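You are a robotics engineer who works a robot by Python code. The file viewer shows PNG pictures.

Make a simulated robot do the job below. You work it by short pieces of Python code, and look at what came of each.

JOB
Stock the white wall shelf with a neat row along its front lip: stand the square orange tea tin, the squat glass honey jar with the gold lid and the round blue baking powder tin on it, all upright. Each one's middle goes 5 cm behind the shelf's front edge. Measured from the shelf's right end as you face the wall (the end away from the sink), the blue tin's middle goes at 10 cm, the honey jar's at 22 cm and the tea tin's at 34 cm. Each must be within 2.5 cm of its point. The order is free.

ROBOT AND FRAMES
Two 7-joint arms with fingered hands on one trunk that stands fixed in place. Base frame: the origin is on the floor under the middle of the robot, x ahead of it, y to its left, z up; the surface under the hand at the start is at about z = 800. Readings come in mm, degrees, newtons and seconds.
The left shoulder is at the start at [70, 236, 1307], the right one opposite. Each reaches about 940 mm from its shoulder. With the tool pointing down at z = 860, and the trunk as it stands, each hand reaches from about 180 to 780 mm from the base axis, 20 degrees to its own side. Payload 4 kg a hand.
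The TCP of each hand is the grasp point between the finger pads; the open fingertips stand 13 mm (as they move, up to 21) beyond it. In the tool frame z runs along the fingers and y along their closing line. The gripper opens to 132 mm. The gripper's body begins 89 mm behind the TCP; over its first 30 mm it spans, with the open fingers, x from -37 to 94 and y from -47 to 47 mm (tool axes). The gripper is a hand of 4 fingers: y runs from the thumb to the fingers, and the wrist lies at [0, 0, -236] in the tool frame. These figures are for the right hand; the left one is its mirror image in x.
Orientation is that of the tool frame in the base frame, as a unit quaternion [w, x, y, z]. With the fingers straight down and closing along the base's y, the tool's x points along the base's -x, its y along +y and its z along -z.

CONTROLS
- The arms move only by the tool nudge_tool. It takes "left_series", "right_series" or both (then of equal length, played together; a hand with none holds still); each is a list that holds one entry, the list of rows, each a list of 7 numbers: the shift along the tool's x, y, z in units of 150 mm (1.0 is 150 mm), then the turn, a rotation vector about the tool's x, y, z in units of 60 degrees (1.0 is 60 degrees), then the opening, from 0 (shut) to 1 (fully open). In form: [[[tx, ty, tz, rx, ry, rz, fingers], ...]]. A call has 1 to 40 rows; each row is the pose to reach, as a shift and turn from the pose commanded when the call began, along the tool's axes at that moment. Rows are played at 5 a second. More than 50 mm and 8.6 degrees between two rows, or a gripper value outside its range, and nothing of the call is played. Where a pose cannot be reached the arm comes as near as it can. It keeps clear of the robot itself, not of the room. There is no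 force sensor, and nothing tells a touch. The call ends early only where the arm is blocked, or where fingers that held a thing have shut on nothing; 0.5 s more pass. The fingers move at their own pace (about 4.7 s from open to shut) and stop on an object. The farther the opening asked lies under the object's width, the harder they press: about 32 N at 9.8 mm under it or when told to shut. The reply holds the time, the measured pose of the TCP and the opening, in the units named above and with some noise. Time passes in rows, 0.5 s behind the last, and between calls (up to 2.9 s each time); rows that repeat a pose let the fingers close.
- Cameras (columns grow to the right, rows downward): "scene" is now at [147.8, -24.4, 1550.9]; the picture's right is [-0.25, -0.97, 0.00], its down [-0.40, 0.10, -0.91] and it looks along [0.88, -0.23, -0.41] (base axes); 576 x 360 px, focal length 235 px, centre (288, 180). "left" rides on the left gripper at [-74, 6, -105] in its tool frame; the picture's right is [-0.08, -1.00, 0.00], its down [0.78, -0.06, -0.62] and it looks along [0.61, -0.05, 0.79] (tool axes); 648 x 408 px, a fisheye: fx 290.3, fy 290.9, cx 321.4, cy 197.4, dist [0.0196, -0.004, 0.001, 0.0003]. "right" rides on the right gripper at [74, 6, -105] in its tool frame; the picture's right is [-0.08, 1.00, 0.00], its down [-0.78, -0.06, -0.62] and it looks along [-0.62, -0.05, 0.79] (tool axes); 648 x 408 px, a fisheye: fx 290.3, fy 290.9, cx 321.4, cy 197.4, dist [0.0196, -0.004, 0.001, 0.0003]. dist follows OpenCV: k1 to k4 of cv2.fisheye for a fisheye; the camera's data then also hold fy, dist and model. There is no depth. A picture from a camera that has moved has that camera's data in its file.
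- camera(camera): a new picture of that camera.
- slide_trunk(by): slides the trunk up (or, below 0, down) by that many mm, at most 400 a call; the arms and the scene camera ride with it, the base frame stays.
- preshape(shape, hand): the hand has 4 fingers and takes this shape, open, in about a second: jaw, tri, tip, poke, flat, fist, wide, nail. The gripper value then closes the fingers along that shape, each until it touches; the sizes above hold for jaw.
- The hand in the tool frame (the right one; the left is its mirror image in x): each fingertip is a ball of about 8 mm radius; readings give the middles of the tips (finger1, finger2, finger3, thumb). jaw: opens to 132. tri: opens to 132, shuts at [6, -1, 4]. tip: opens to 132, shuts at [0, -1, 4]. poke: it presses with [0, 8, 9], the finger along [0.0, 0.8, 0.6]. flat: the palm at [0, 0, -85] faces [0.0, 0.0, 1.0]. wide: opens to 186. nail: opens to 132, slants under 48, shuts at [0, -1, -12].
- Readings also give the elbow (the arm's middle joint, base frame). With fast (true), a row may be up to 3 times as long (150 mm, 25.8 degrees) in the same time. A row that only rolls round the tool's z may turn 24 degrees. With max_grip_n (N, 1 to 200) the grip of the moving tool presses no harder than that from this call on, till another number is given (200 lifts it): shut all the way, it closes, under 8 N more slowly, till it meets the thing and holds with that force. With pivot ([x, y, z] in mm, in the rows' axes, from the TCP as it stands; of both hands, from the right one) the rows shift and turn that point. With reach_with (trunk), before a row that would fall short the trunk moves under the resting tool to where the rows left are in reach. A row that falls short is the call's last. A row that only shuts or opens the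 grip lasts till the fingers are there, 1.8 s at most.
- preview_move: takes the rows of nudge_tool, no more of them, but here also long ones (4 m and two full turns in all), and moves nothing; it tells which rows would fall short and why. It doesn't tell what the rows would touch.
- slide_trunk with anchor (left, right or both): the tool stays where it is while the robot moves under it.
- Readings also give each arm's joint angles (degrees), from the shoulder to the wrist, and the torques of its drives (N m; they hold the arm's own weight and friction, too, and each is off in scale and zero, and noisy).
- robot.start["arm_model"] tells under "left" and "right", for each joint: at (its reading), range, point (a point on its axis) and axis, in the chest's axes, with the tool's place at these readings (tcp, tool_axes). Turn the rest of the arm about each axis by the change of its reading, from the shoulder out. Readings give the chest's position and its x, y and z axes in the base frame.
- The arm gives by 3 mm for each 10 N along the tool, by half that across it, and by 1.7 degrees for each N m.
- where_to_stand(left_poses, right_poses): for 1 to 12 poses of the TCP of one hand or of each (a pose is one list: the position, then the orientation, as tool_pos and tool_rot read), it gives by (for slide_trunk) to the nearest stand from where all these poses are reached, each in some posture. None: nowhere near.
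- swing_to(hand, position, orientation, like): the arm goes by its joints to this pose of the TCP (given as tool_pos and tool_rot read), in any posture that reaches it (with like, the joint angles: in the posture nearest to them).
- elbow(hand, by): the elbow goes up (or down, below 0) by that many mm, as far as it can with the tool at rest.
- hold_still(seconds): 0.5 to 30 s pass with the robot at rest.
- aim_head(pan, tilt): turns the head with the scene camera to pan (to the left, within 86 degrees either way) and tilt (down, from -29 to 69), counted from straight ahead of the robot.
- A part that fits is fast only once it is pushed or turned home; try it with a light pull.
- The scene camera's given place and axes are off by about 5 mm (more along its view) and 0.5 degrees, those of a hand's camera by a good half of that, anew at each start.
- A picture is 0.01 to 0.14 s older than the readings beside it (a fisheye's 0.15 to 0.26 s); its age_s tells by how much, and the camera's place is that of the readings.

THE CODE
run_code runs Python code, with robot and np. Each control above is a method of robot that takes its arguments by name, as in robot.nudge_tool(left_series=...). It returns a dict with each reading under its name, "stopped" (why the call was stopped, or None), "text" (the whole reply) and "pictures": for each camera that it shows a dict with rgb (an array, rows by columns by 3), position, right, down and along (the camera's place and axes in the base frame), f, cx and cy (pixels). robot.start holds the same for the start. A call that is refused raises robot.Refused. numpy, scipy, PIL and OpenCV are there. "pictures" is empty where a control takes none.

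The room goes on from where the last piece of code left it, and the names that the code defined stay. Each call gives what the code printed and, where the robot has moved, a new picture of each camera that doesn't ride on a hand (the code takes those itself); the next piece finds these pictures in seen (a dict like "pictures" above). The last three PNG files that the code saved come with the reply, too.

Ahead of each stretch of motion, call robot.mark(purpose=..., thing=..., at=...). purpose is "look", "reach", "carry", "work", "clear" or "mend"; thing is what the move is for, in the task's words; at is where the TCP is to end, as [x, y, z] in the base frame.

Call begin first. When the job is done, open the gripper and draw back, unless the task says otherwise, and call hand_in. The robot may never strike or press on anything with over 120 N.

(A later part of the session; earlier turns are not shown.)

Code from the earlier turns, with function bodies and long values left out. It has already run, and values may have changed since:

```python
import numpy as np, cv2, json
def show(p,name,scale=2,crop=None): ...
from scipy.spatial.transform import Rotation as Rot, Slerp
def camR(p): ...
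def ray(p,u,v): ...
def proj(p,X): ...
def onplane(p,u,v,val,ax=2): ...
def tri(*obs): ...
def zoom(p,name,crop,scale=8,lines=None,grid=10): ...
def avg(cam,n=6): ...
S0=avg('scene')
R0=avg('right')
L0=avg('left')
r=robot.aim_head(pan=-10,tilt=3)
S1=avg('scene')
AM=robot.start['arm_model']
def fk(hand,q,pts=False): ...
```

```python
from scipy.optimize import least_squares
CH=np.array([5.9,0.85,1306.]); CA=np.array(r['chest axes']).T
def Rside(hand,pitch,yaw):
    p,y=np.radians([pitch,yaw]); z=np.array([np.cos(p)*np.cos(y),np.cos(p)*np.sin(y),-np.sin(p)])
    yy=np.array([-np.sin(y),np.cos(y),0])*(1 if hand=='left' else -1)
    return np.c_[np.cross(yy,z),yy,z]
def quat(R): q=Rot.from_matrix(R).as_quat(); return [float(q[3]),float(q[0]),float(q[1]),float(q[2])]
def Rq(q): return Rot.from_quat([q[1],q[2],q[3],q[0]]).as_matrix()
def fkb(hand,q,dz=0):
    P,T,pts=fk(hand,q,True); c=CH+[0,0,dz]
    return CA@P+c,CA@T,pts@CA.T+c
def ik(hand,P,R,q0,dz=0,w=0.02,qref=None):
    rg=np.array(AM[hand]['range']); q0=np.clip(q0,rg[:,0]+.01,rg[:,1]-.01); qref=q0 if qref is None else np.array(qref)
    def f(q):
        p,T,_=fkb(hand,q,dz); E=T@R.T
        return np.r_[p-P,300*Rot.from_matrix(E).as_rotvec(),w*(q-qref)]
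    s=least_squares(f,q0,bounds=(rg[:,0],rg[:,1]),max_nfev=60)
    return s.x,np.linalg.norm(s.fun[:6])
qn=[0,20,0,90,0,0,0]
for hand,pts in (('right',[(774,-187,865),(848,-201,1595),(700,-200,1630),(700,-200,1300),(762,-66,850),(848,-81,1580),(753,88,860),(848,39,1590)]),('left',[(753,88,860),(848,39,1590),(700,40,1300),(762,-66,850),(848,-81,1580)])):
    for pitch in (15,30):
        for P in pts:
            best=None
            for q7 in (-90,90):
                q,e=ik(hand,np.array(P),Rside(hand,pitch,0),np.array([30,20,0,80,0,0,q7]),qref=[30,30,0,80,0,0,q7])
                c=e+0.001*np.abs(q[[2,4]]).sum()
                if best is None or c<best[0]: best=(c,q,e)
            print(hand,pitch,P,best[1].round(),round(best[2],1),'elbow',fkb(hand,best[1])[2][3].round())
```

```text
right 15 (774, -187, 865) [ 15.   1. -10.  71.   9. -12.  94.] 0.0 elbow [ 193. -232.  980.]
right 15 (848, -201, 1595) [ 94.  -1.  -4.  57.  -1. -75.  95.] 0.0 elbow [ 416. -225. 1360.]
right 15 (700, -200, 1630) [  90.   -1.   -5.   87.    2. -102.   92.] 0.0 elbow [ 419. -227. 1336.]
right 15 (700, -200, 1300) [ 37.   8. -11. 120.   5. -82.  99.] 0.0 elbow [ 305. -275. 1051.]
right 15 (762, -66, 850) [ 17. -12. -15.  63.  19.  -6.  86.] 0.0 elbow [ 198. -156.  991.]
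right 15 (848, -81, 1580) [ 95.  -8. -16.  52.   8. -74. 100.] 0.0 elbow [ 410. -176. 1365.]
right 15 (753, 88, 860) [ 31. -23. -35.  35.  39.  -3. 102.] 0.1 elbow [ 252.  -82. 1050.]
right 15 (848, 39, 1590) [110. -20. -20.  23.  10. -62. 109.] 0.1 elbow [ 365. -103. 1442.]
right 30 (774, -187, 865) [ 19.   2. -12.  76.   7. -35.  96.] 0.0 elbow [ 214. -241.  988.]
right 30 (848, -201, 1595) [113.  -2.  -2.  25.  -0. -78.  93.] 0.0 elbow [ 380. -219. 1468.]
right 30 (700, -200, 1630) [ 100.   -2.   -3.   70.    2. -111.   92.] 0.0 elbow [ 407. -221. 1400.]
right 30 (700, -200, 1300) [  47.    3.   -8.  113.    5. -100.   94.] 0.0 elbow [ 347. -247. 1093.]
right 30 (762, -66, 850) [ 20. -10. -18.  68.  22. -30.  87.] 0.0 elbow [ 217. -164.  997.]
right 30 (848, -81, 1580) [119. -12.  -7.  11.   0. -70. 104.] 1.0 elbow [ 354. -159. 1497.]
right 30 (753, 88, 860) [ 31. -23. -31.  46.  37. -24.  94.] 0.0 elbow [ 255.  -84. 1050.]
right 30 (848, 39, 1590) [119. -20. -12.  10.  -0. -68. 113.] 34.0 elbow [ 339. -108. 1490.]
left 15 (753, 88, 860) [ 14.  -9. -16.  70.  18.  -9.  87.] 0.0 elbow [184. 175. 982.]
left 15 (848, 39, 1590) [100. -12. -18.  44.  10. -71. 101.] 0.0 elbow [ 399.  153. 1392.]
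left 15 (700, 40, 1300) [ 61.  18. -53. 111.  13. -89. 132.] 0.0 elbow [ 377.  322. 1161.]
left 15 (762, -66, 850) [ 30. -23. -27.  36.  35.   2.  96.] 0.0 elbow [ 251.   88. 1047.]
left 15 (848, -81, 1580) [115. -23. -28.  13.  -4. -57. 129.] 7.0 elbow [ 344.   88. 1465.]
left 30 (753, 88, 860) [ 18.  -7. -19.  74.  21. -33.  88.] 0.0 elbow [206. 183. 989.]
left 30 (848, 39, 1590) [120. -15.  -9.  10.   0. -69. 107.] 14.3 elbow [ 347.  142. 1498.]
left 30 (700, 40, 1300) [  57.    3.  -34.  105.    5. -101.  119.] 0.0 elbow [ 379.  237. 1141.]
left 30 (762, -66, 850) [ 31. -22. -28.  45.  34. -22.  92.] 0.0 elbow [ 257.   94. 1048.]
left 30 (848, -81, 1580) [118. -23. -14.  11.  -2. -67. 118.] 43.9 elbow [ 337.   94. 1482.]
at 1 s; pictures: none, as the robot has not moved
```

```python
from scipy.interpolate import CubicSpline, PchipInterpolator
def circ(c,rad,z,n=40):
    a=np.linspace(0,2*np.pi,n); return np.c_[c[0]+rad*np.cos(a),c[1]+rad*np.sin(a),np.full(n,z)]
def sq(c,w,z,yaw=0,d=None):
    d=d or w; a=np.radians(yaw); M=np.array([[np.cos(a),-np.sin(a)],[np.sin(a),np.cos(a)]])
    p=np.array([[-1,-1],[1,-1],[1,1],[-1,1],[-1,-1]])*[d/2,w/2]@M.T+c[:2]; return np.c_[p,np.full(5,z)]
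print('tea top corners',[onplane(S0,u,v,903).round() for u,v in ((195.8,301.5),(220.6,297),(221.5,278.6),(198,282.8))])
print('green ramekin',[onplane(S0,u/3,v/3,845).round() for u,v in ((518,953),(563,935),(472,968))], onplane(S0,515/3,1020/3,798))
print('white ramekin',[onplane(S0,u/3,v/3,845).round() for u,v in ((537,850),(578,840))])
print('bottle',[onplane(S0,207,265,z).round() for z in (880,900,920)])
LN=[circ((774.5,-187.3),39,917),circ((774.5,-187.3),38,797),circ((762.3,-65.7),29,892),circ((762.3,-65.7),37,797),circ((762.3,-65.7),38,868),sq(np.array([752,87.]),80,903),sq(np.array([752,87.]),78,797)]
zoom(S0,'a.png',(150,240,320,350),8,LN); zoom(R0,'b.png',(320,125,480,230),8,LN)
CMD={h:[np.mean([robot.start[h+'_tool_pos'],r[h+'_tool_pos']],0),Rq(r[h+'_tool_rot']),1.0] for h in('left','right')}
def mkrows(hand,poses,base=None):
    p0,Rr,_=base or CMD[hand]
    return [[*map(float,Rr.T@(p-p0)/150),*map(float,np.degrees(Rot.from_matrix(Rr.T@R).as_rotvec())/60),float(g)] for p,R,g in poses]
def steps(hand,poses):
    P=[CMD[hand][0]]+[p[0] for p in poses]; Rs=[CMD[hand][1]]+[p[1] for p in poses]
    return max(np.linalg.norm(np.diff(P,axis=0),axis=1)),max(np.degrees(Rot.from_matrix(a.T@b).magnitude()) for a,b in zip(Rs,Rs[1:]))
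def ease(n,ramp=0.25):
    t=(np.arange(n)+.5)/n; v=np.minimum(1,np.minimum(t,1-t)/ramp); s=np.cumsum(v); return s/s[-1]
def bez(pts,s):
    pts=[np.array(p,float) for p in pts]
    while len(pts)>1: pts=[a*(1-s)+b*s for a,b in zip(pts,pts[1:])]
    return pts[0]
PITCH=15
Rg=Rside('right',PITCH,0)
pre=np.array([670,-187,905.])
def first(sign,n=32):
    out=[]; p0,R0_,_=CMD['right']
    for s in ease(n,0.2):
        p=bez([p0,(540,-200,1130),(570,-180,950),pre],s)
        R=Rside('right',90+(PITCH-90)*s,0)@Rot.from_rotvec([0,0,sign*np.pi*(1-s)]).as_matrix()
        out.append((p,R,1-0.18*s))
    return out
for sign in (1,-1):
    ps=first(sign); print(sign,steps('right',ps))
    print(robot.preview_move(right_series=[mkrows('right',ps)])['text'])
    q=np.array(r['right_joint angles'])
    for i,(p,R,g) in enumerate(ps):
        q,e=ik('right',p,R,q)
        if i%4==3: print(p.round(),q.round(),round(e,1),fkb('right',q)[2][3].round())
```

```text
tea top corners [array([718., 125., 903.]), array([715.,  50., 903.]), array([791.,  47., 903.]), array([793., 125., 903.])]
green ramekin [array([726., 204., 845.]), array([736., 160., 845.]), array([720., 247., 845.])] [685.698 208.866 798.   ]
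white ramekin [array([866., 206., 845.]), array([869., 158., 845.])]
bottle [array([897., 104., 880.]), array([874., 100., 900.]), array([852.,  96., 920.])]
1 (np.float64(21.238281384488452), np.float64(7.609050864585204))
right hand would fall short: row 21, 22, 23, 24, 25, 26, 27, 28, 29, 30, 31, 32 (row 21: joint 1, 2 at its end (1 is at the shoulder); short by 9.0 mm and 4.0 degrees; another posture of the arm reaches the last pose; with reach_with the robot looks for a place from which the rows are in reach)
right fingertips at the last pose, as now bent (base frame): [[680.0, -261.0, 927.0], [674.0, -261.0, 905.0], [668.0, -261.0, 882.0], [673.0, -112.0, 905.0]]
[ 473. -231. 1269.] [-26. 144.  52. 109. -79.  44.  53.] 0.0 [ 220. -416. 1564.]
[ 501. -218. 1201.] [-31. 141.  51. 120. -67.  25.  40.] 0.0 [ 235. -435. 1540.]
[ 530. -205. 1125.] [-38. 142.  46. 128. -57.   0.  20.] 0.0 [ 267. -433. 1517.]
[ 558. -195. 1055.] [-49. 146.  40. 130. -48. -26.  -5.] 0.0 [ 314. -411. 1484.]
[ 587. -189.  993.] [-65. 147.  39. 125. -39. -51. -41.] 0.0 [ 356. -407. 1411.]
[ 620. -186.  944.] [-66. 147.  23. 122.  -1. -57. -95.] 46.4 [ 356. -413. 1401.]
[ 656. -186.  913.] [ -66.  147.   19.  118.   11.  -56. -128.] 99.4 [ 355. -415. 1400.]
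[ 670. -187.  905.] [ -66.  147.   18.  116.   14.  -55. -139.] 116.9 [ 355. -415. 1400.]
-1 (np.float64(21.238281384488452), np.float64(7.609050864585204))
right hand would fall short: row 17, 18, 19, 20, 21, 22, 23, 24, 25, 26, 27, 28, 29, 30, 31, 32 (row 17: joint 1, 7 at its end (1 is at the shoulder); short by 9.0 mm and 4.0 degrees; another posture of the arm reaches the last pose; with reach_with the robot looks for a place from which the rows are in reach)
right fingertips at the last pose, as now bent (base frame): [[680.0, -261.0, 927.0], [674.0, -261.0, 905.0], [668.0, -261.0, 882.0], [673.0, -112.0, 905.0]]
[ 473. -231. 1269.] [-27. 144.  53. 109. -80.  44.  70.] 0.0 [ 223. -419. 1561.]
[ 501. -218. 1201.] [-35. 139.  56. 119. -71.  24. 107.] 0.0 [ 245. -443. 1526.]
[ 530. -205. 1125.] [-45. 138.  55. 127. -64.  -1. 142.] 0.0 [ 277. -449. 1489.]
[ 558. -195. 1055.] [-57. 139.  52. 129. -58. -28. 172.] 0.0 [ 318. -441. 1441.]
[ 587. -189.  993.] [-66. 136.  36. 127. -21. -51. 172.] 28.7 [ 324. -460. 1391.]
[ 620. -186.  944.] [-66. 147.  11. 124.  30. -59. 172.] 68.1 [ 353. -418. 1398.]
[ 656. -186.  913.] [-66. 142.   7. 125.  50. -56. 172.] 144.4 [ 337. -445. 1390.]
[ 670. -187.  905.] [-66. 140.   6. 126.  55. -55. 172.] 173.1 [ 330. -455. 1387.]
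at 1 s; pictures: scene, a.png, b.png
```

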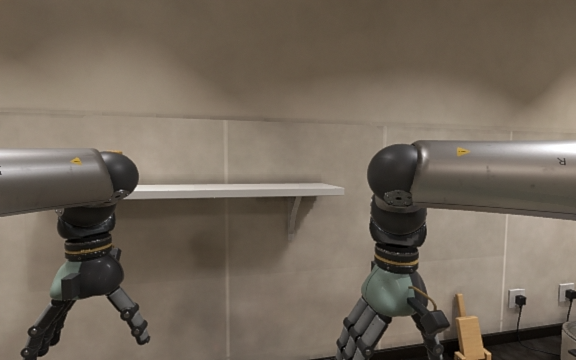

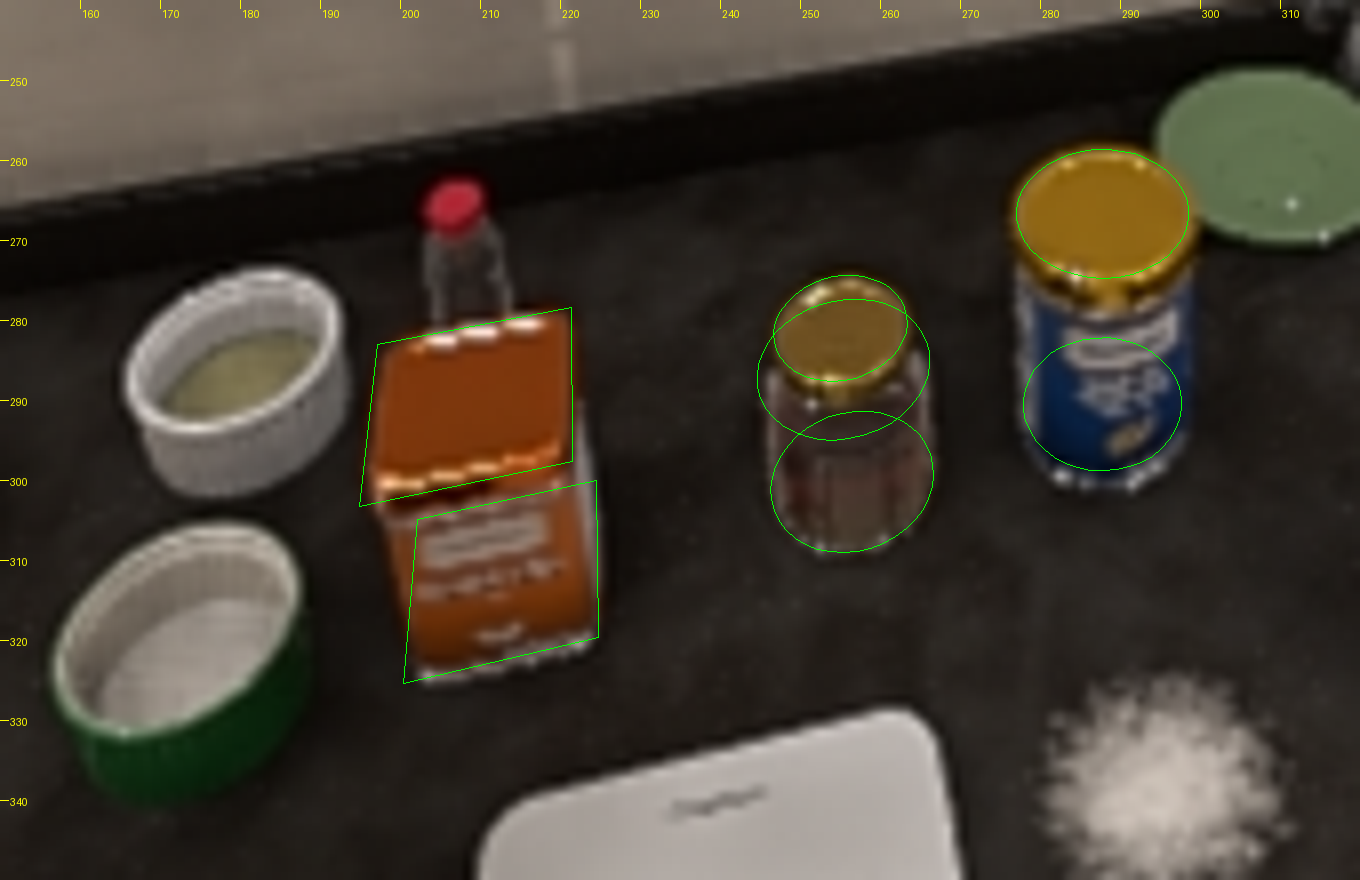

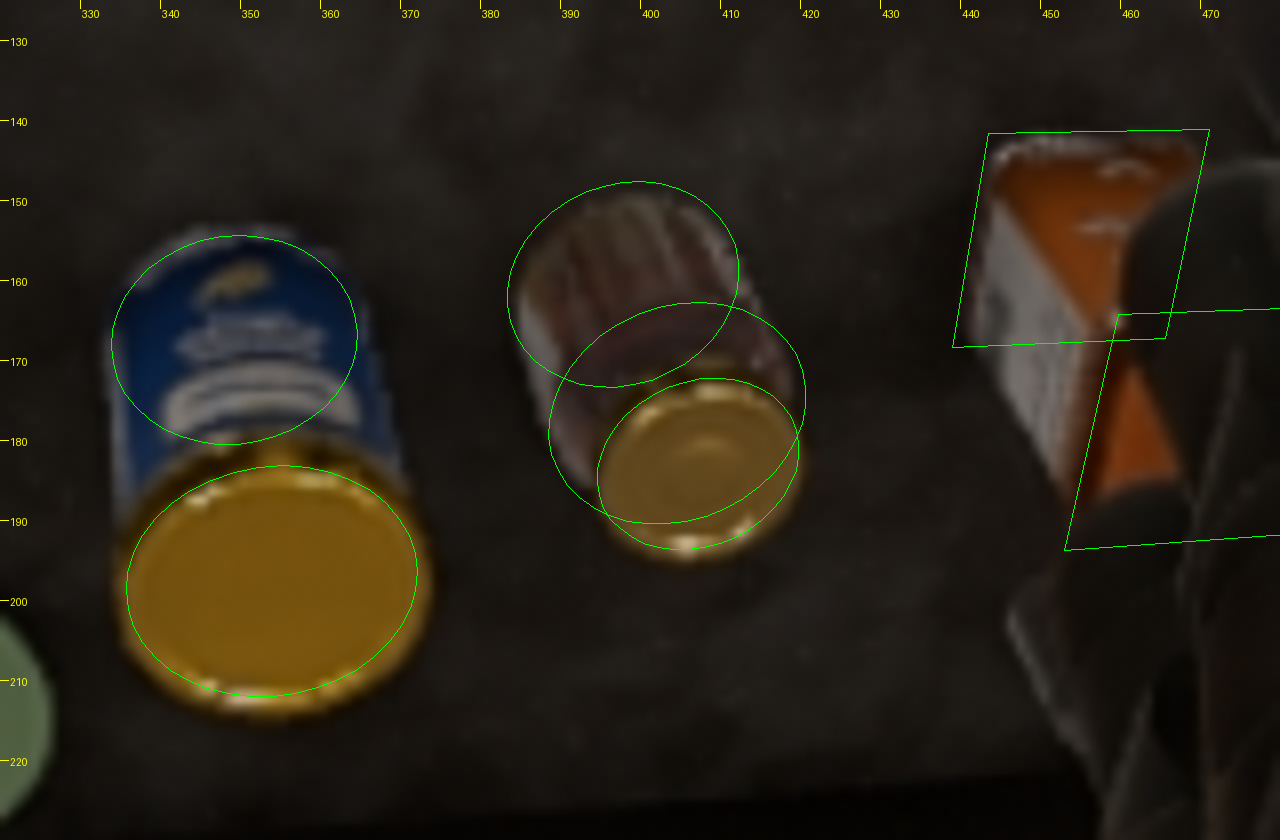

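```python
qs=np.array(r['right_joint angles'])
for end in ([640,-185,1080],):
  for ref in ([10,15,0,110,0,-50,100],[10,35,-10,110,-10,-50,120],[20,55,-20,110,-20,-50,140]):
    qe,e=ik('right',np.array(end,float),Rg,np.array(ref,float))
    print(end,qe.round(),e)
    for s in np.linspace(0,1,9):
        P,T,pts=fkb('right',qs+(qe-qs)*s); print('  ',P.round(),T[:,2].round(2),'elbow',pts[3].round(),'wrist',pts[5].round())
```

```text
[640, -185, 1080] [  2.   6. -17. 125.  22. -50.  83.] 0.01339889042446432
   [ 459. -234. 1295.] [ 0.  0. -1.] elbow [ 214. -406. 1574.] wrist [ 458. -236. 1531.]
   [ 514. -301. 1269.] [ 0.23  0.2  -0.95] elbow [ 177. -491. 1517.] wrist [ 459. -349. 1494.]
   [ 559. -347. 1236.] [ 0.47  0.36 -0.81] elbow [ 140. -551. 1435.] wrist [ 448. -432. 1426.]
   [ 595. -371. 1202.] [ 0.68  0.44 -0.58] elbow [ 108. -580. 1335.] wrist [ 434. -475. 1340.]
   [ 624. -377. 1172.] [ 0.85  0.41 -0.33] elbow [  87. -574. 1229.] wrist [ 423. -474. 1251.]
   [ 643. -368. 1145.] [ 0.95  0.28 -0.13] elbow [  79. -534. 1128.] wrist [ 418. -433. 1176.]
   [ 652. -338. 1116.] [ 0.99  0.1  -0.06] elbow [  83. -463. 1044.] wrist [ 417. -361. 1129.]
   [ 651. -280. 1090.] [ 0.99 -0.02 -0.12] elbow [  96. -370.  986.] wrist [ 417. -274. 1117.]
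   [ 640. -185. 1080.] [ 0.97  0.   -0.26] elbow [ 115. -263.  961.] wrist [ 412. -185. 1141.]
[640, -185, 1080] [  7.  21. -27. 124.  30. -52.  94.] 0.023079758727381557
   [ 459. -234. 1295.] [ 0.  0. -1.] elbow [ 214. -406. 1574.] wrist [ 458. -236. 1531.]
   [ 517. -301. 1270.] [ 0.24  0.17 -0.96] elbow [ 178. -484. 1525.] wrist [ 461. -342. 1495.]
   [ 565. -347. 1239.] [ 0.47  0.32 -0.82] elbow [ 143. -542. 1454.] wrist [ 453. -423. 1432.]
   [ 603. -371. 1209.] [ 0.69  0.4  -0.61] elbow [ 115. -575. 1366.] wrist [ 441. -466. 1352.]
   [ 633. -377. 1182.] [ 0.85  0.38 -0.36] elbow [  97. -580. 1270.] wrist [ 432. -467. 1267.]
   [ 652. -367. 1157.] [ 0.95  0.27 -0.16] elbow [  92. -556. 1174.] wrist [ 427. -430. 1194.]
   [ 660. -337. 1129.] [ 0.99  0.11 -0.07] elbow [ 100. -506. 1089.] wrist [ 426. -362. 1145.]
   [ 657. -280. 1100.] [ 0.99 -0.02 -0.11] elbow [ 118. -433. 1023.] wrist [ 422. -276. 1127.]
   [ 640. -185. 1080.] [ 0.97  0.   -0.26] elbow [ 141. -343.  982.] wrist [ 412. -185. 1141.]
[640, -185, 1080] [ 16.  34. -41. 124.  37. -55. 106.] 0.03470401670207177
   [ 459. -234. 1295.] [ 0.  0. -1.] elbow [ 214. -406. 1574.] wrist [ 458. -236. 1531.]
   [ 520. -304. 1272.] [ 0.25  0.15 -0.96] elbow [ 177. -477. 1533.] wrist [ 461. -338. 1498.]
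   [ 570. -352. 1244.] [ 0.49  0.27 -0.83] elbow [ 142. -533. 1472.] wrist [ 454. -417. 1440.]
   [ 610. -378. 1216.] [ 0.7   0.35 -0.62] elbow [ 116. -569. 1394.] wrist [ 444. -461. 1363.]
   [ 640. -384. 1192.] [ 0.86  0.34 -0.38] elbow [ 103. -582. 1308.] wrist [ 437. -464. 1282.]
   [ 659. -372. 1168.] [ 0.95  0.24 -0.18] elbow [ 104. -571. 1220.] wrist [ 434. -429. 1210.]
   [ 667. -340. 1141.] [ 0.99  0.1  -0.08] elbow [ 118. -537. 1139.] wrist [ 433. -363. 1159.]
   [ 662. -280. 1109.] [ 0.99 -0.01 -0.11] elbow [ 143. -482. 1071.] wrist [ 427. -278. 1136.]
   [ 640. -185. 1080.] [ 0.97  0.   -0.26] elbow [ 175. -411. 1024.] wrist [ 412. -185. 1141.]
at 1 s; pictures: none, as the robot has not moved
```

```python
print('jar bottoms',[onplane(R0,u/2,v/2,797).round() for u,v in ((562,77),(582,150),(592,188),(612,250))])
Rb=Rside('right',PITCH,-5)
end=np.array([630,-172,1075.])
qe,e=ik('right',end,Rb,np.array([5,10,-17,120,22,-50,85.])); print(qe,e)
robot.mark(purpose='reach',thing='round blue baking powder tin',at=[774,-187,865])
robot.aim_head(pan=-8,tilt=26)
S2=avg('scene')
r=robot.swing_to(hand='right',position=end.tolist(),orientation=quat(Rb),like=qe.tolist())
print(r['text'])
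CMD['right']=[end,Rb,1.0]
R1=avg('right'); S3=avg('scene'); show(R1,'r.png',2); show(S3,'s.png',3)
```

```text
jar bottoms [array([ 455., -312.,  797.]), array([ 534., -301.,  797.]), array([ 577., -295.,  797.]), array([ 652., -281.,  797.])]
[  2.862   1.866 -24.27  124.005  41.412 -46.263  68.796] 0.0096875419261298
clock: 8.1
left_tool_pos: [583.1, 234.9, 1293.1]
left_tool_rot: [-0.001, 0.0, 1.0, 0.0]
left_gripper_width: 131.9
left_shape: jaw
left_fingertips: [[-23.1, 73.6, 5.5], [0.0, 74.4, 4.8], [22.2, 74.1, 4.6], [-0.1, -76.2, 4.4]]
left_joint angles: [143.7, 16.2, -139.5, 72.6, -83.8, 56.0, -144.0]
left_joint torques: [23.89, -3.76, 4.28, -8.4, 0.02, -0.15, -0.13]
left_elbow: [288.4, 311.9, 1566.2]
right_tool_pos: [629.3, -172.2, 1075.1]
right_tool_rot: [0.028, 0.792, -0.032, 0.61]
right_gripper_width: 132.0
right_shape: jaw
right_fingertips: [[23.1, 73.4, 5.6], [0.7, 73.9, 4.9], [-23.0, 74.1, 5.0], [-0.4, -74.9, 3.6]]
right_joint angles: [43.7, 38.9, -81.7, 121.5, 79.2, -62.7, 98.2]
right_joint torques: [14.34, 2.25, 7.75, 5.02, 0.32, 0.89, -0.08]
right_elbow: [278.1, -430.1, 1099.7]
trunk travel left (down, up): [-786.0, 154.0]
chest position: [5.9, 0.9, 1306.3]
chest axes: [[1.0, 0.0, -0.0034], [0.0, 1.0, 0.0002], [0.0034, -0.0002, 1.0]]
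head pan, tilt: [-7.9, 25.9]
at 8 s; pictures: scene, r.png, s.png
```

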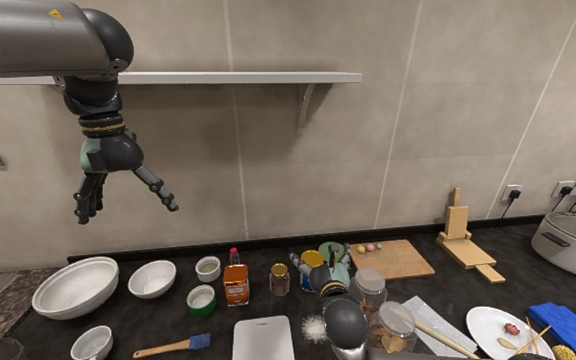

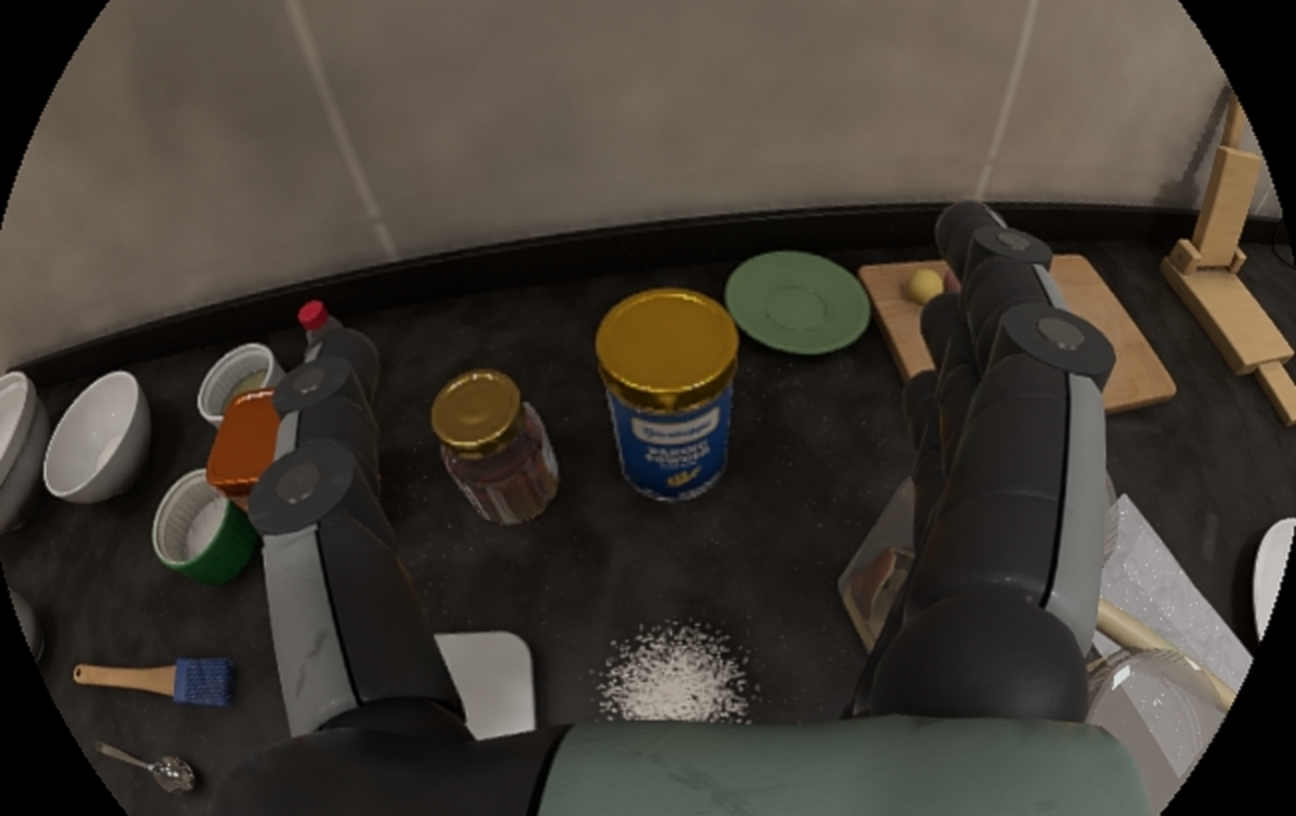

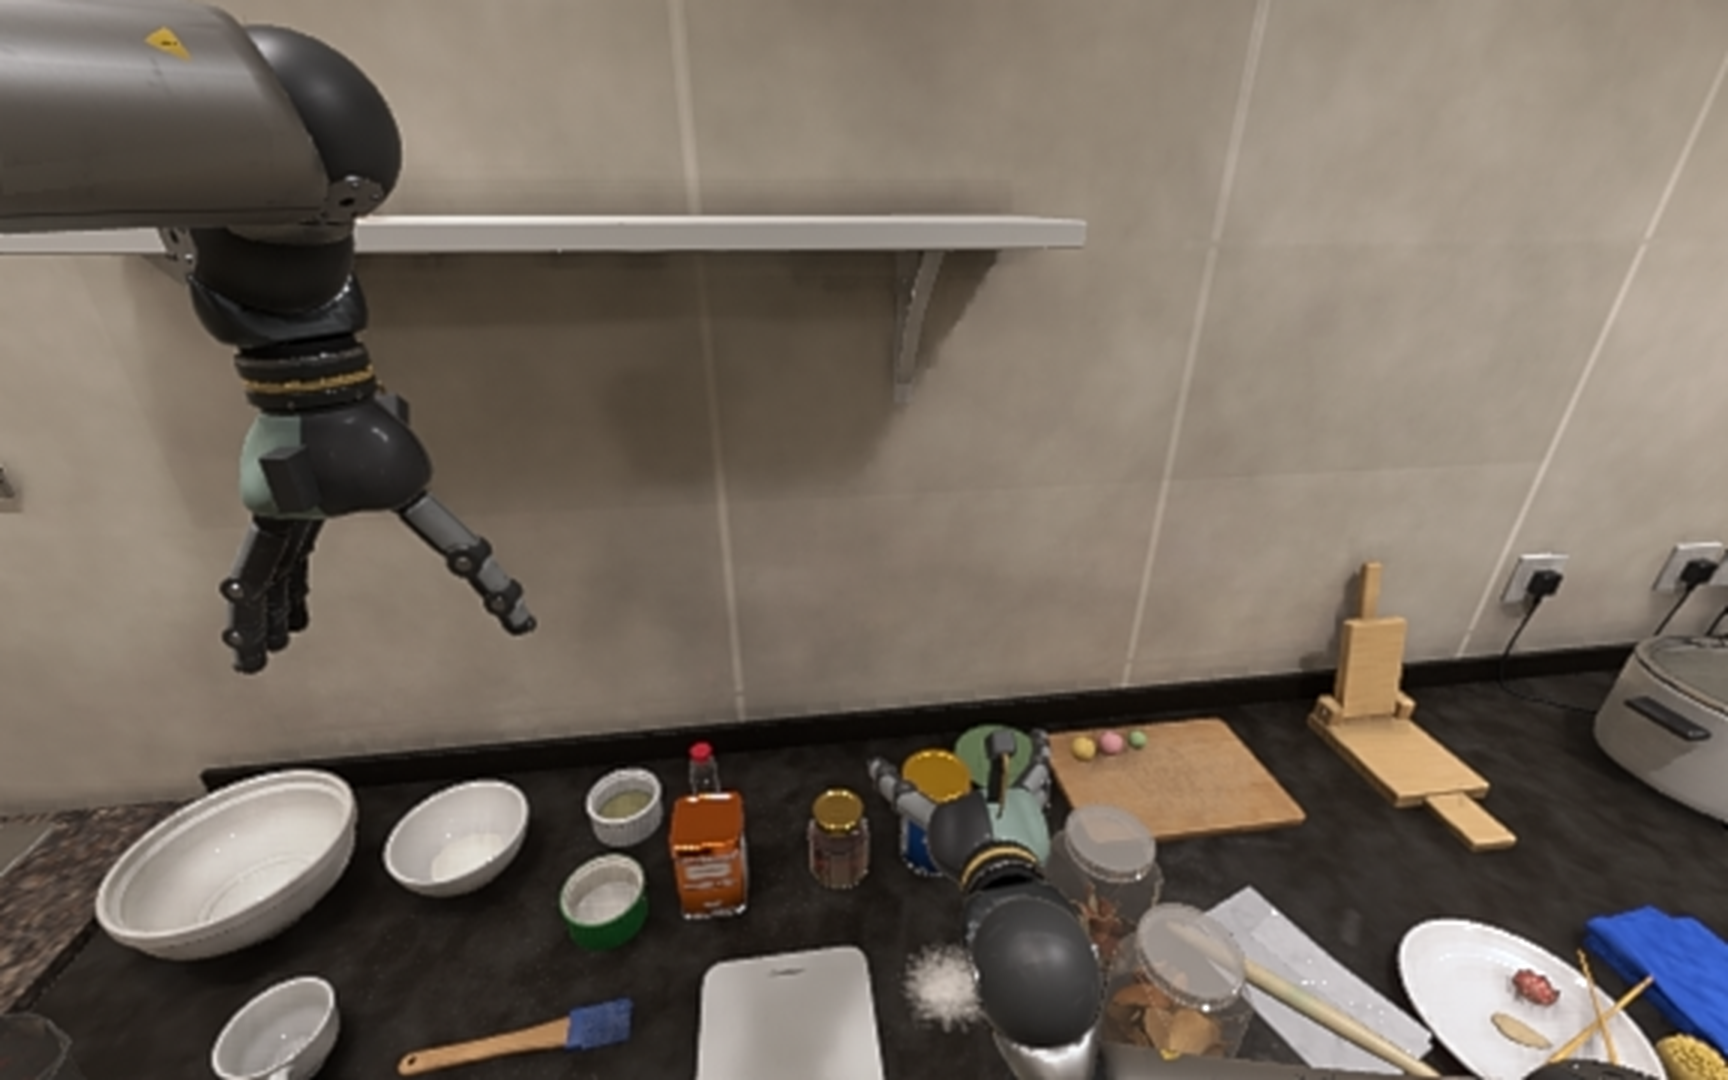

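```python
print('blue top',tri((S0,288.1,266.9),(R0,354.4,199.0),(R1,667.5/2,340/2)))
print('honey top',tri((S0,255.3,281.3),(R0,407.6,183.8),(R1,475.5/2,408/2)))
print('salt',tri((S0,886/3,1015/3),(R0,713/2,199/2),(L0,1002/2,127/2),(R1,675/2,690/2)))
print('tile1',tri((S0,662/3,761/3),(R0,870/2,474/2),(R1,395/2,262/2),(S3,742/3,722/3)))
print('tile2',tri((S0,1044/3,699/3),(R0,456/2,499/2),(R1,979/2,202/2),(S3,1126/3,687/3)))
print('bottle cap',tri((S0,207,265),(R1,312/2,313/2)))
LN=[circ((773,-187.5),41,918),circ((773,-187.5),40,797),circ((762.3,-65.7),29.5,892),circ((762.3,-65.7),34,797),circ((762.3,-65.7),36,868)]
zoom(R1,'b.png',(200,130,390,275),7,LN)
JARS=[((623,-332),58,968),((499,-347),58,968)]
def clearance(q):
    P,T,pts=fkb('right',q); segs=[(pts[3],pts[4],55),(pts[4],pts[5],48),(pts[5],P-T[:,2]*89,48)]
    best=1e9
    for a,b,rad in segs:
        X=a+np.linspace(0,1,30)[:,None]*(b-a)
        for c,R_,top in JARS:
            d=np.hypot(np.maximum(np.hypot(X[:,0]-c[0],X[:,1]-c[1])-R_,0),np.maximum(X[:,2]-top,0))-rad
            best=min(best,d.min())
    return best
G=np.array([772,-187,865.])
for q3 in (-10,-30,-50,-70,-90,-110):
    q,e=ik('right',G,Rb,np.array([15-q3*.3,-q3*.3,q3,71,-q3*.7,-12,90.])); print(q.round(),round(e,2),fkb('right',q)[2][3:6].round().tolist(),round(clearance(q)))
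q=np.array(r['right_joint angles'])
for s in np.linspace(0,1,12):
    p=bez([end,(640,-175,930),(680,-179,880),G],s); q,e=ik('right',p,Rb,q); print(p.round(),q.round(),round(clearance(q)))
```

```text
blue top (array([ 774.757, -188.022,  918.548]), [3.2, 1.5, 3.0])
honey top (array([764.587, -65.624, 890.768]), [2.5, 1.0, 2.2])
salt (array([ 599.265, -167.514,  795.827]), [4.1, 1.3, 2.7, 1.9])
tile1 (array([992.177,  54.89 , 845.208]), [2.4, 2.9, 3.9, 4.6])
tile2 (array([ 976.726, -541.791,  856.681]), [4.9, 4.3, 3.5, 3.6])
bottle cap (array([902.327, 104.168, 877.317]), [1.9, 1.9])
[ 15.  -3. -10.  71.  15. -11.  90.] 0.0 [[193.0, -209.0, 980.0], [467.0, -160.0, 931.0], [545.0, -167.0, 926.0]] 51
[ 17.   4. -22.  70.  22. -14. 102.] 0.0 [[203.0, -249.0, 984.0], [466.0, -164.0, 928.0], [545.0, -167.0, 926.0]] 51
[ 21.  11. -35.  69.  27. -18. 114.] 0.0 [[219.0, -286.0, 994.0], [466.0, -170.0, 924.0], [545.0, -167.0, 926.0]] 51
[ 26.  17. -48.  68.  32. -23. 125.] 0.01 [[238.0, -315.0, 1011.0], [467.0, -178.0, 921.0], [545.0, -167.0, 926.0]] 49
[ 31.  22. -61.  68.  35. -28. 135.] 0.01 [[258.0, -337.0, 1030.0], [469.0, -186.0, 919.0], [545.0, -167.0, 926.0]] 35
[ 37.  25. -72.  68.  37. -32. 144.] 0.01 [[277.0, -352.0, 1050.0], [471.0, -194.0, 920.0], [545.0, -167.0, 926.0]] 23
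[ 630. -172. 1075.] [ 44.  39. -81. 121.  77. -63. 100.] 127
[ 633. -173. 1038.] [ 41.  40. -83. 117.  72. -59. 109.] 108
[ 639. -174. 1005.] [ 40.  40. -84. 113.  68. -56. 115.] 88
[ 645. -175.  976.] [ 38.  39. -84. 108.  64. -53. 121.] 75
[ 654. -176.  952.] [ 38.  38. -84. 103.  61. -50. 125.] 67
[ 664. -177.  931.] [ 37.  37. -84.  99.  58. -48. 129.] 62
[ 677. -178.  913.] [ 37.  36. -84.  94.  55. -46. 133.] 58
[ 691. -180.  898.] [ 37.  34. -83.  89.  51. -44. 137.] 55
[ 708. -181.  886.] [ 37.  33. -82.  84.  48. -42. 140.] 47
[ 727. -183.  877.] [ 38.  31. -81.  79.  44. -40. 143.] 37
[ 748. -185.  870.] [ 39.  28. -80.  74.  41. -37. 146.] 26
[ 772. -187.  865.] [ 40.  26. -78.  67.  37. -35. 149.] 16
at 8 s; pictures: b.png
```

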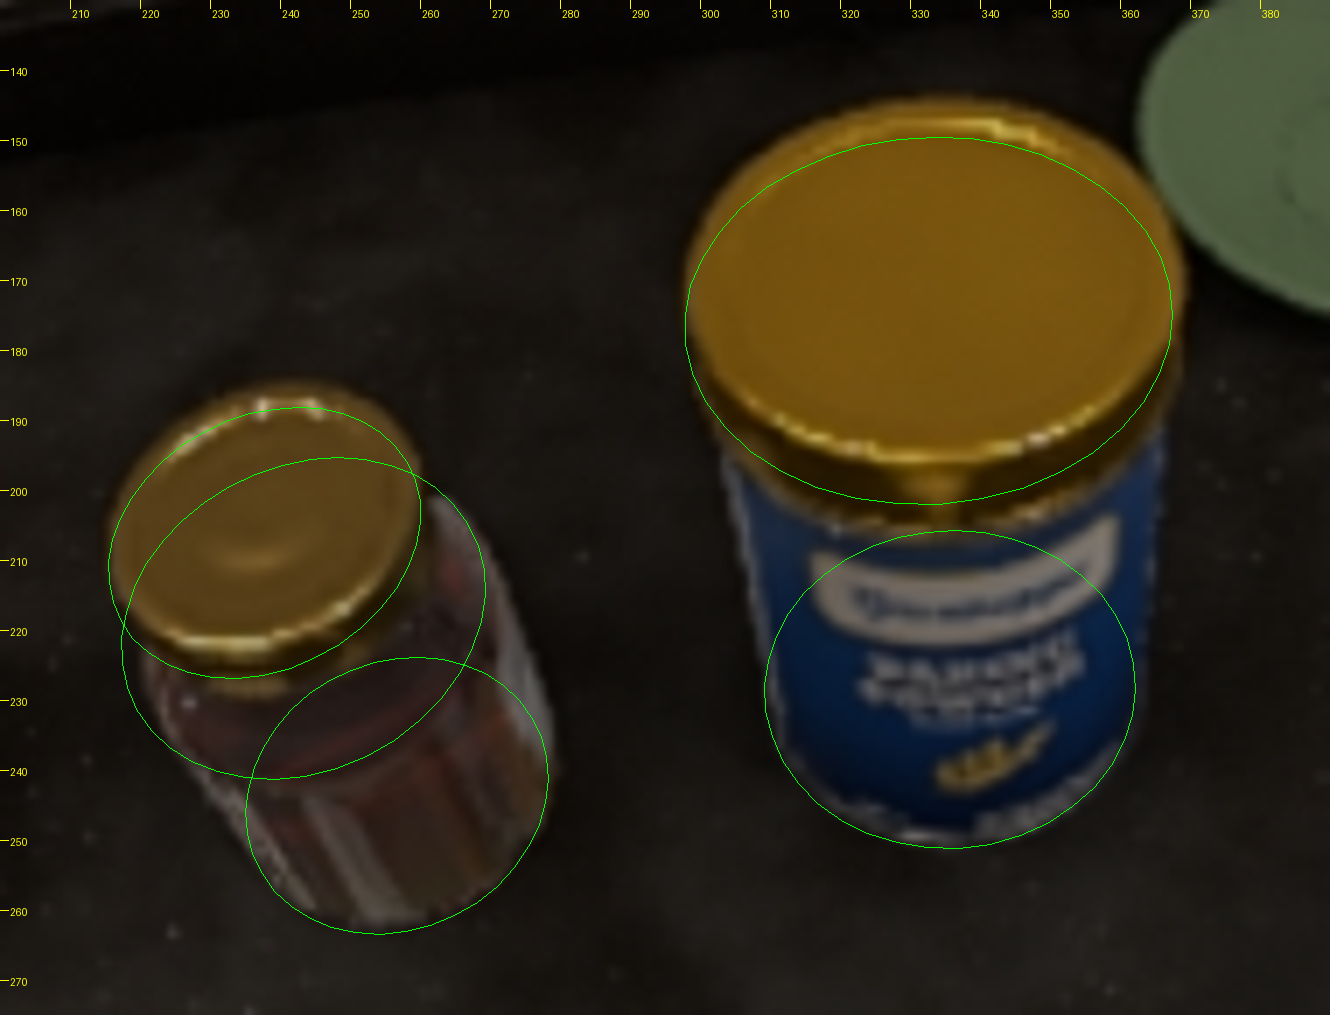

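```python
def go(hand,poses,**kw):
    global r
    st=steps(hand,poses); assert st[0]<49.5 and st[1]<8.5,st
    rows=mkrows(hand,poses)
    pv=robot.preview_move(**{hand+'_series':[rows]})['text']
    if 'fall short' in pv and 'would fall short' in pv: print('NOT PLAYED',pv); raise RuntimeError('short')
    r=robot.nudge_tool(**{hand+'_series':[rows]},**kw)
    CMD[hand]=list(poses[-1])
    er=np.degrees(Rot.from_matrix(Rq(r[hand+'_tool_rot'])@poses[-1][1].T).as_rotvec())
    print('t',r['clock'],'stopped',r['stopped'],'pos',r[hand+'_tool_pos'],'cmd',poses[-1][0].round(1),'roterr',er.round(2),'w',r[hand+'_gripper_width'],'\n q',r[hand+'_joint angles'],'tau',r[hand+'_joint torques'],'elbow',r[hand+'_elbow'],'chest',r['chest position'],'\n tips',r[hand+'_fingertips'])
    if r['stopped']: raise RuntimeError(r['text'])
    return r
def path(hand,pts,R=None,g=None,n=10,ramp=0.3,start=None):
    p0,R0_,g0=start or CMD[hand]; R=R0_ if R is None else R; g=g0 if g is None else g
    ss=np.linspace(0,1,400); C=np.array([bez([p0]+list(pts),s) for s in ss]); L=np.r_[0,np.cumsum(np.linalg.norm(np.diff(C,axis=0),axis=1))]
    sl=Slerp([0,1],Rot.from_matrix([R0_,R])); out=[]
    for s in ease(n,ramp):
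        s=min(s,1); p=np.array([np.interp(s*L[-1],L,C[:,k]) for k in range(3)]); out.append((p,sl(s).as_matrix(),g0+(g-g0)*s))
    return out
Rb=Rside('right',PITCH,-8)
print(robot.preview_move(right_series=[mkrows('right',path('right',[(635,-168,900),(705,-178,876)],Rb,0.81,9))])['text'])
go('right',path('right',[(635,-168,900),(705,-178,876)],Rb,0.81,9))
q=np.array(r['right_joint angles']); print(clearance(q))
q2,e=ik('right',np.array([774,-188,864.]),Rb,q); print(q2,clearance(q2))
R2=avg('right'); S4=avg('scene'); show(R2,'r.png',2); zoom(S4,'s.png',(240,220,440,360),6)
```

```text
every row is in reach
right fingertips at the last pose, as now bent (base frame): [[705.0, -253.0, 897.0], [699.0, -252.0, 875.0], [694.0, -251.0, 852.0], [719.0, -104.0, 875.0]]
t 11.0 stopped None pos [704.8, -177.9, 876.3] cmd [ 705. -178.  876.] roterr [-0.07  0.07 -0.  ] w 105.8 
 q [33.3, 28.4, -77.3, 82.2, 51.9, -41.2, 133.9] tau [15.84, 1.0, 7.13, 5.75, 1.16, 0.53, -0.04] elbow [252.9, -373.3, 1042.5] chest [6.1, 1.1, 1305.5] 
 tips [[23.7, 61.1, 5.6], [0.3, 61.9, 5.0], [-23.3, 62.5, 5.2], [0.3, -63.0, 3.9]]
61.131114589540886
[ 37.501  22.468 -72.502  65.439  39.039 -34.293 143.297] 30.712413394500118
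at 11 s; pictures: scene, r.png, s.png
```

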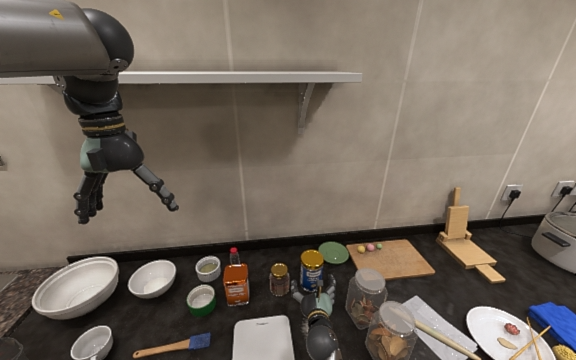

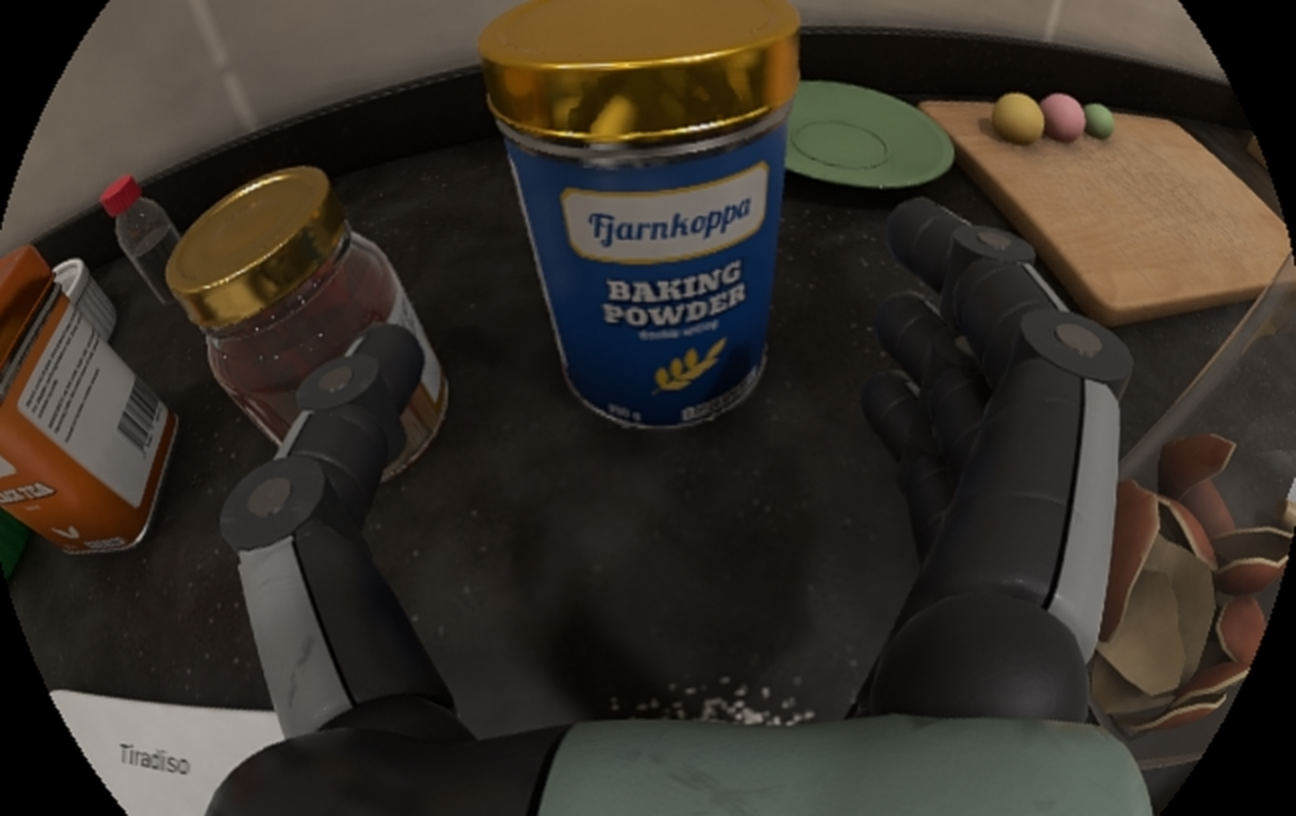

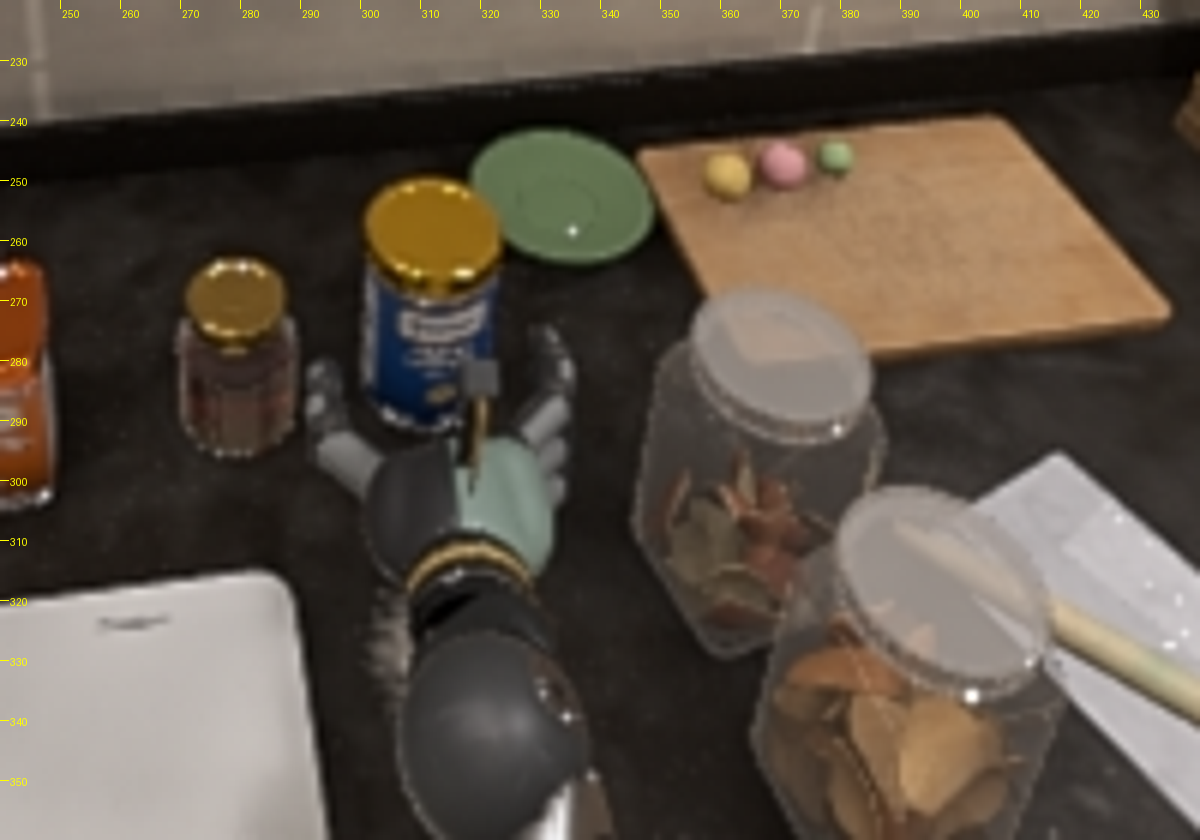

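```python
def toolframe(p,hand,rd):
    P=np.array(rd[hand+'_tool_pos']);R=Rq(rd[hand+'_tool_rot']); q=dict(p)
    q['position']=R.T@(p['position']-P)
    for k in('right','down','along'): q[k]=R.T@p[k]
    return q
T2=toolframe(R2,'right',r)
for n,(u,v,x) in dict(th_k1=(271,497,11),th_k1out=(221,520,11),th_k2=(335,378,9),th_k2out=(297,395,9),f_k1=(1078,338,34),f_k1out=(1132,362,34),f_k2=(990,240,32)).items():
    print(n,onplane(T2,u/2,v/2,x,0).round(1))
def fitcyl(sil,rim,x0):
    # sil: silhouette points of body; rim: points on a horizontal circle (free z, same radius)
    def f(x):
        out=[]
        for p,u,v in sil:
            o,d=ray(p,u,v); dd=d[:2]/np.linalg.norm(d[:2]); w=x[:2]-o[:2]; out.append(abs(dd[0]*w[1]-dd[1]*w[0])-x[2])
        for p,u,v in rim:
            X=onplane(p,u,v,x[3]); out.append(np.linalg.norm(X[:2]-x[:2])-x[2])
        out.append(1e-3*(x[3]-x0[3]))
        return out
    s=least_squares(f,x0); return s.x.round(1),s.fun.round(1)
print('blue',fitcyl([(R2,518/2,200/2),(R2,548/2,320/2),(R2,783/2,190/2),(R2,771/2,310/2),(R1,305,215),(R1,365,210)],[(R2,660/2,428/2),(R2,600/2,413/2),(R2,735/2,406/2),(R1,336,250.5),(R0,349,153.2)],[775,-188,40,797]))
print('honey',fitcyl([(R2,207/2,350/2),(R2,413/2,300/2),(R2,440/2,360/2),(R1,274,222),(R1,229,241)],[],[765,-66,36,797]))
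print('honey top',tri((R1,475.5/2,408/2),(R2,247/2,228/2),(R0,407.6,183.8)))
print('balls',tri((R1,925/2,287/2),(R2,1017/2,118/2),(R0,514/2,434/2)))
print('board',tri((R1,859/2,267/2),(R2,919/2,103/2),(R0,555/2,452/2)))
print('tile1',tri((R0,870/2,474/2),(R1,395/2,262/2),(R2,249/2,131/2)),'tile2',tri((R0,456/2,499/2),(R1,979/2,202/2),(R2,1050/2,42/2)))
print('bottle',tri((R1,312/2,313/2),(R2,119/2,194/2)))
LN=[circ((777,-188),41,922),circ((777,-188),40,799),circ((765,-66),29.5,893),circ((765,-66),34,799),circ((765,-66),36,865),sq(np.array([754,86.]),76,799),sq(np.array([754,86.]),76,905)]
zoom(R2,'b.png',(0,0,480,300),3,LN,50)
```

```text
th_k1 [ 11.  -66.  -47.2]
th_k1out [ 11.  -75.4 -53.1]
th_k2 [  9.  -70.2  -8.5]
th_k2out [  9.  -78.4 -14. ]
f_k1 [ 34.   66.  -46.6]
f_k1out [ 34.   72.5 -53.1]
f_k2 [32.  72.  -7.9]
blue (array([ 753.3, -188. ,   35.8,  829.1]), array([-1.8, -1.3, -0.6, -0.2,  3.9,  0.1, -1. , -1.5,  0.1, -0.5,  2.7,
        0. ]))
honey (array([788.6, -55.8,  39.3, 797. ]), array([ 0.5,  1. , -0.1, -0.9, -0.4,  0. ]))
honey top (array([758.73 , -70.006, 902.236]), [0.5, 3.3, 2.8])
balls (array([ 883.207, -434.548,  836.385]), [0.7, 1.4, 1.7])
board (array([ 930.422, -389.587,  822.788]), [1.1, 0.8, 0.4])
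tile1 (array([983.252,  48.257, 857.235]), [3.0, 1.5, 2.4]) tile2 (array([ 981.116, -543.437,  858.108]), [0.2, 0.3, 0.1])
bottle (array([900.806, 100.515, 881.975]), [1.1, 1.1])
at 11 s; pictures: b.png
```

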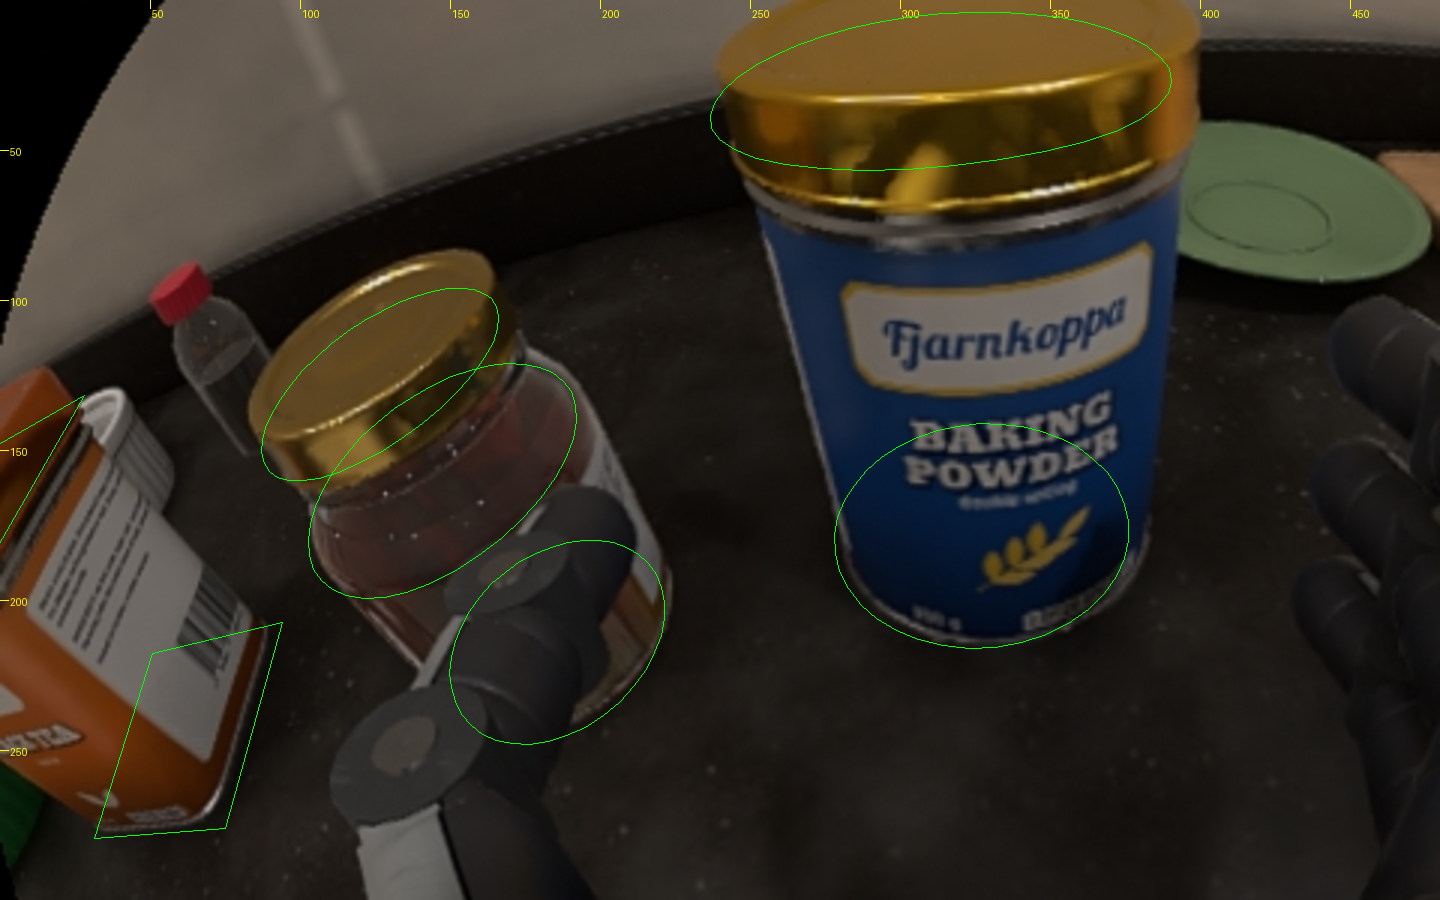

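```python
def bright(p,g=1.8): q=dict(p); q['rgb']=255*(p['rgb']/255)**(1/g); return q
RD2=r
zoom(bright(R2,1.5),'a.png',(260,10,600,240),5)
zoom(bright(R1,1.5),'b.png',(280,90,600,290),5)
zoom(bright(R0,1.5),'c.png',(200,90,470,260),6)
```

```text
at 11 s; pictures: a.png, b.png, c.png
```

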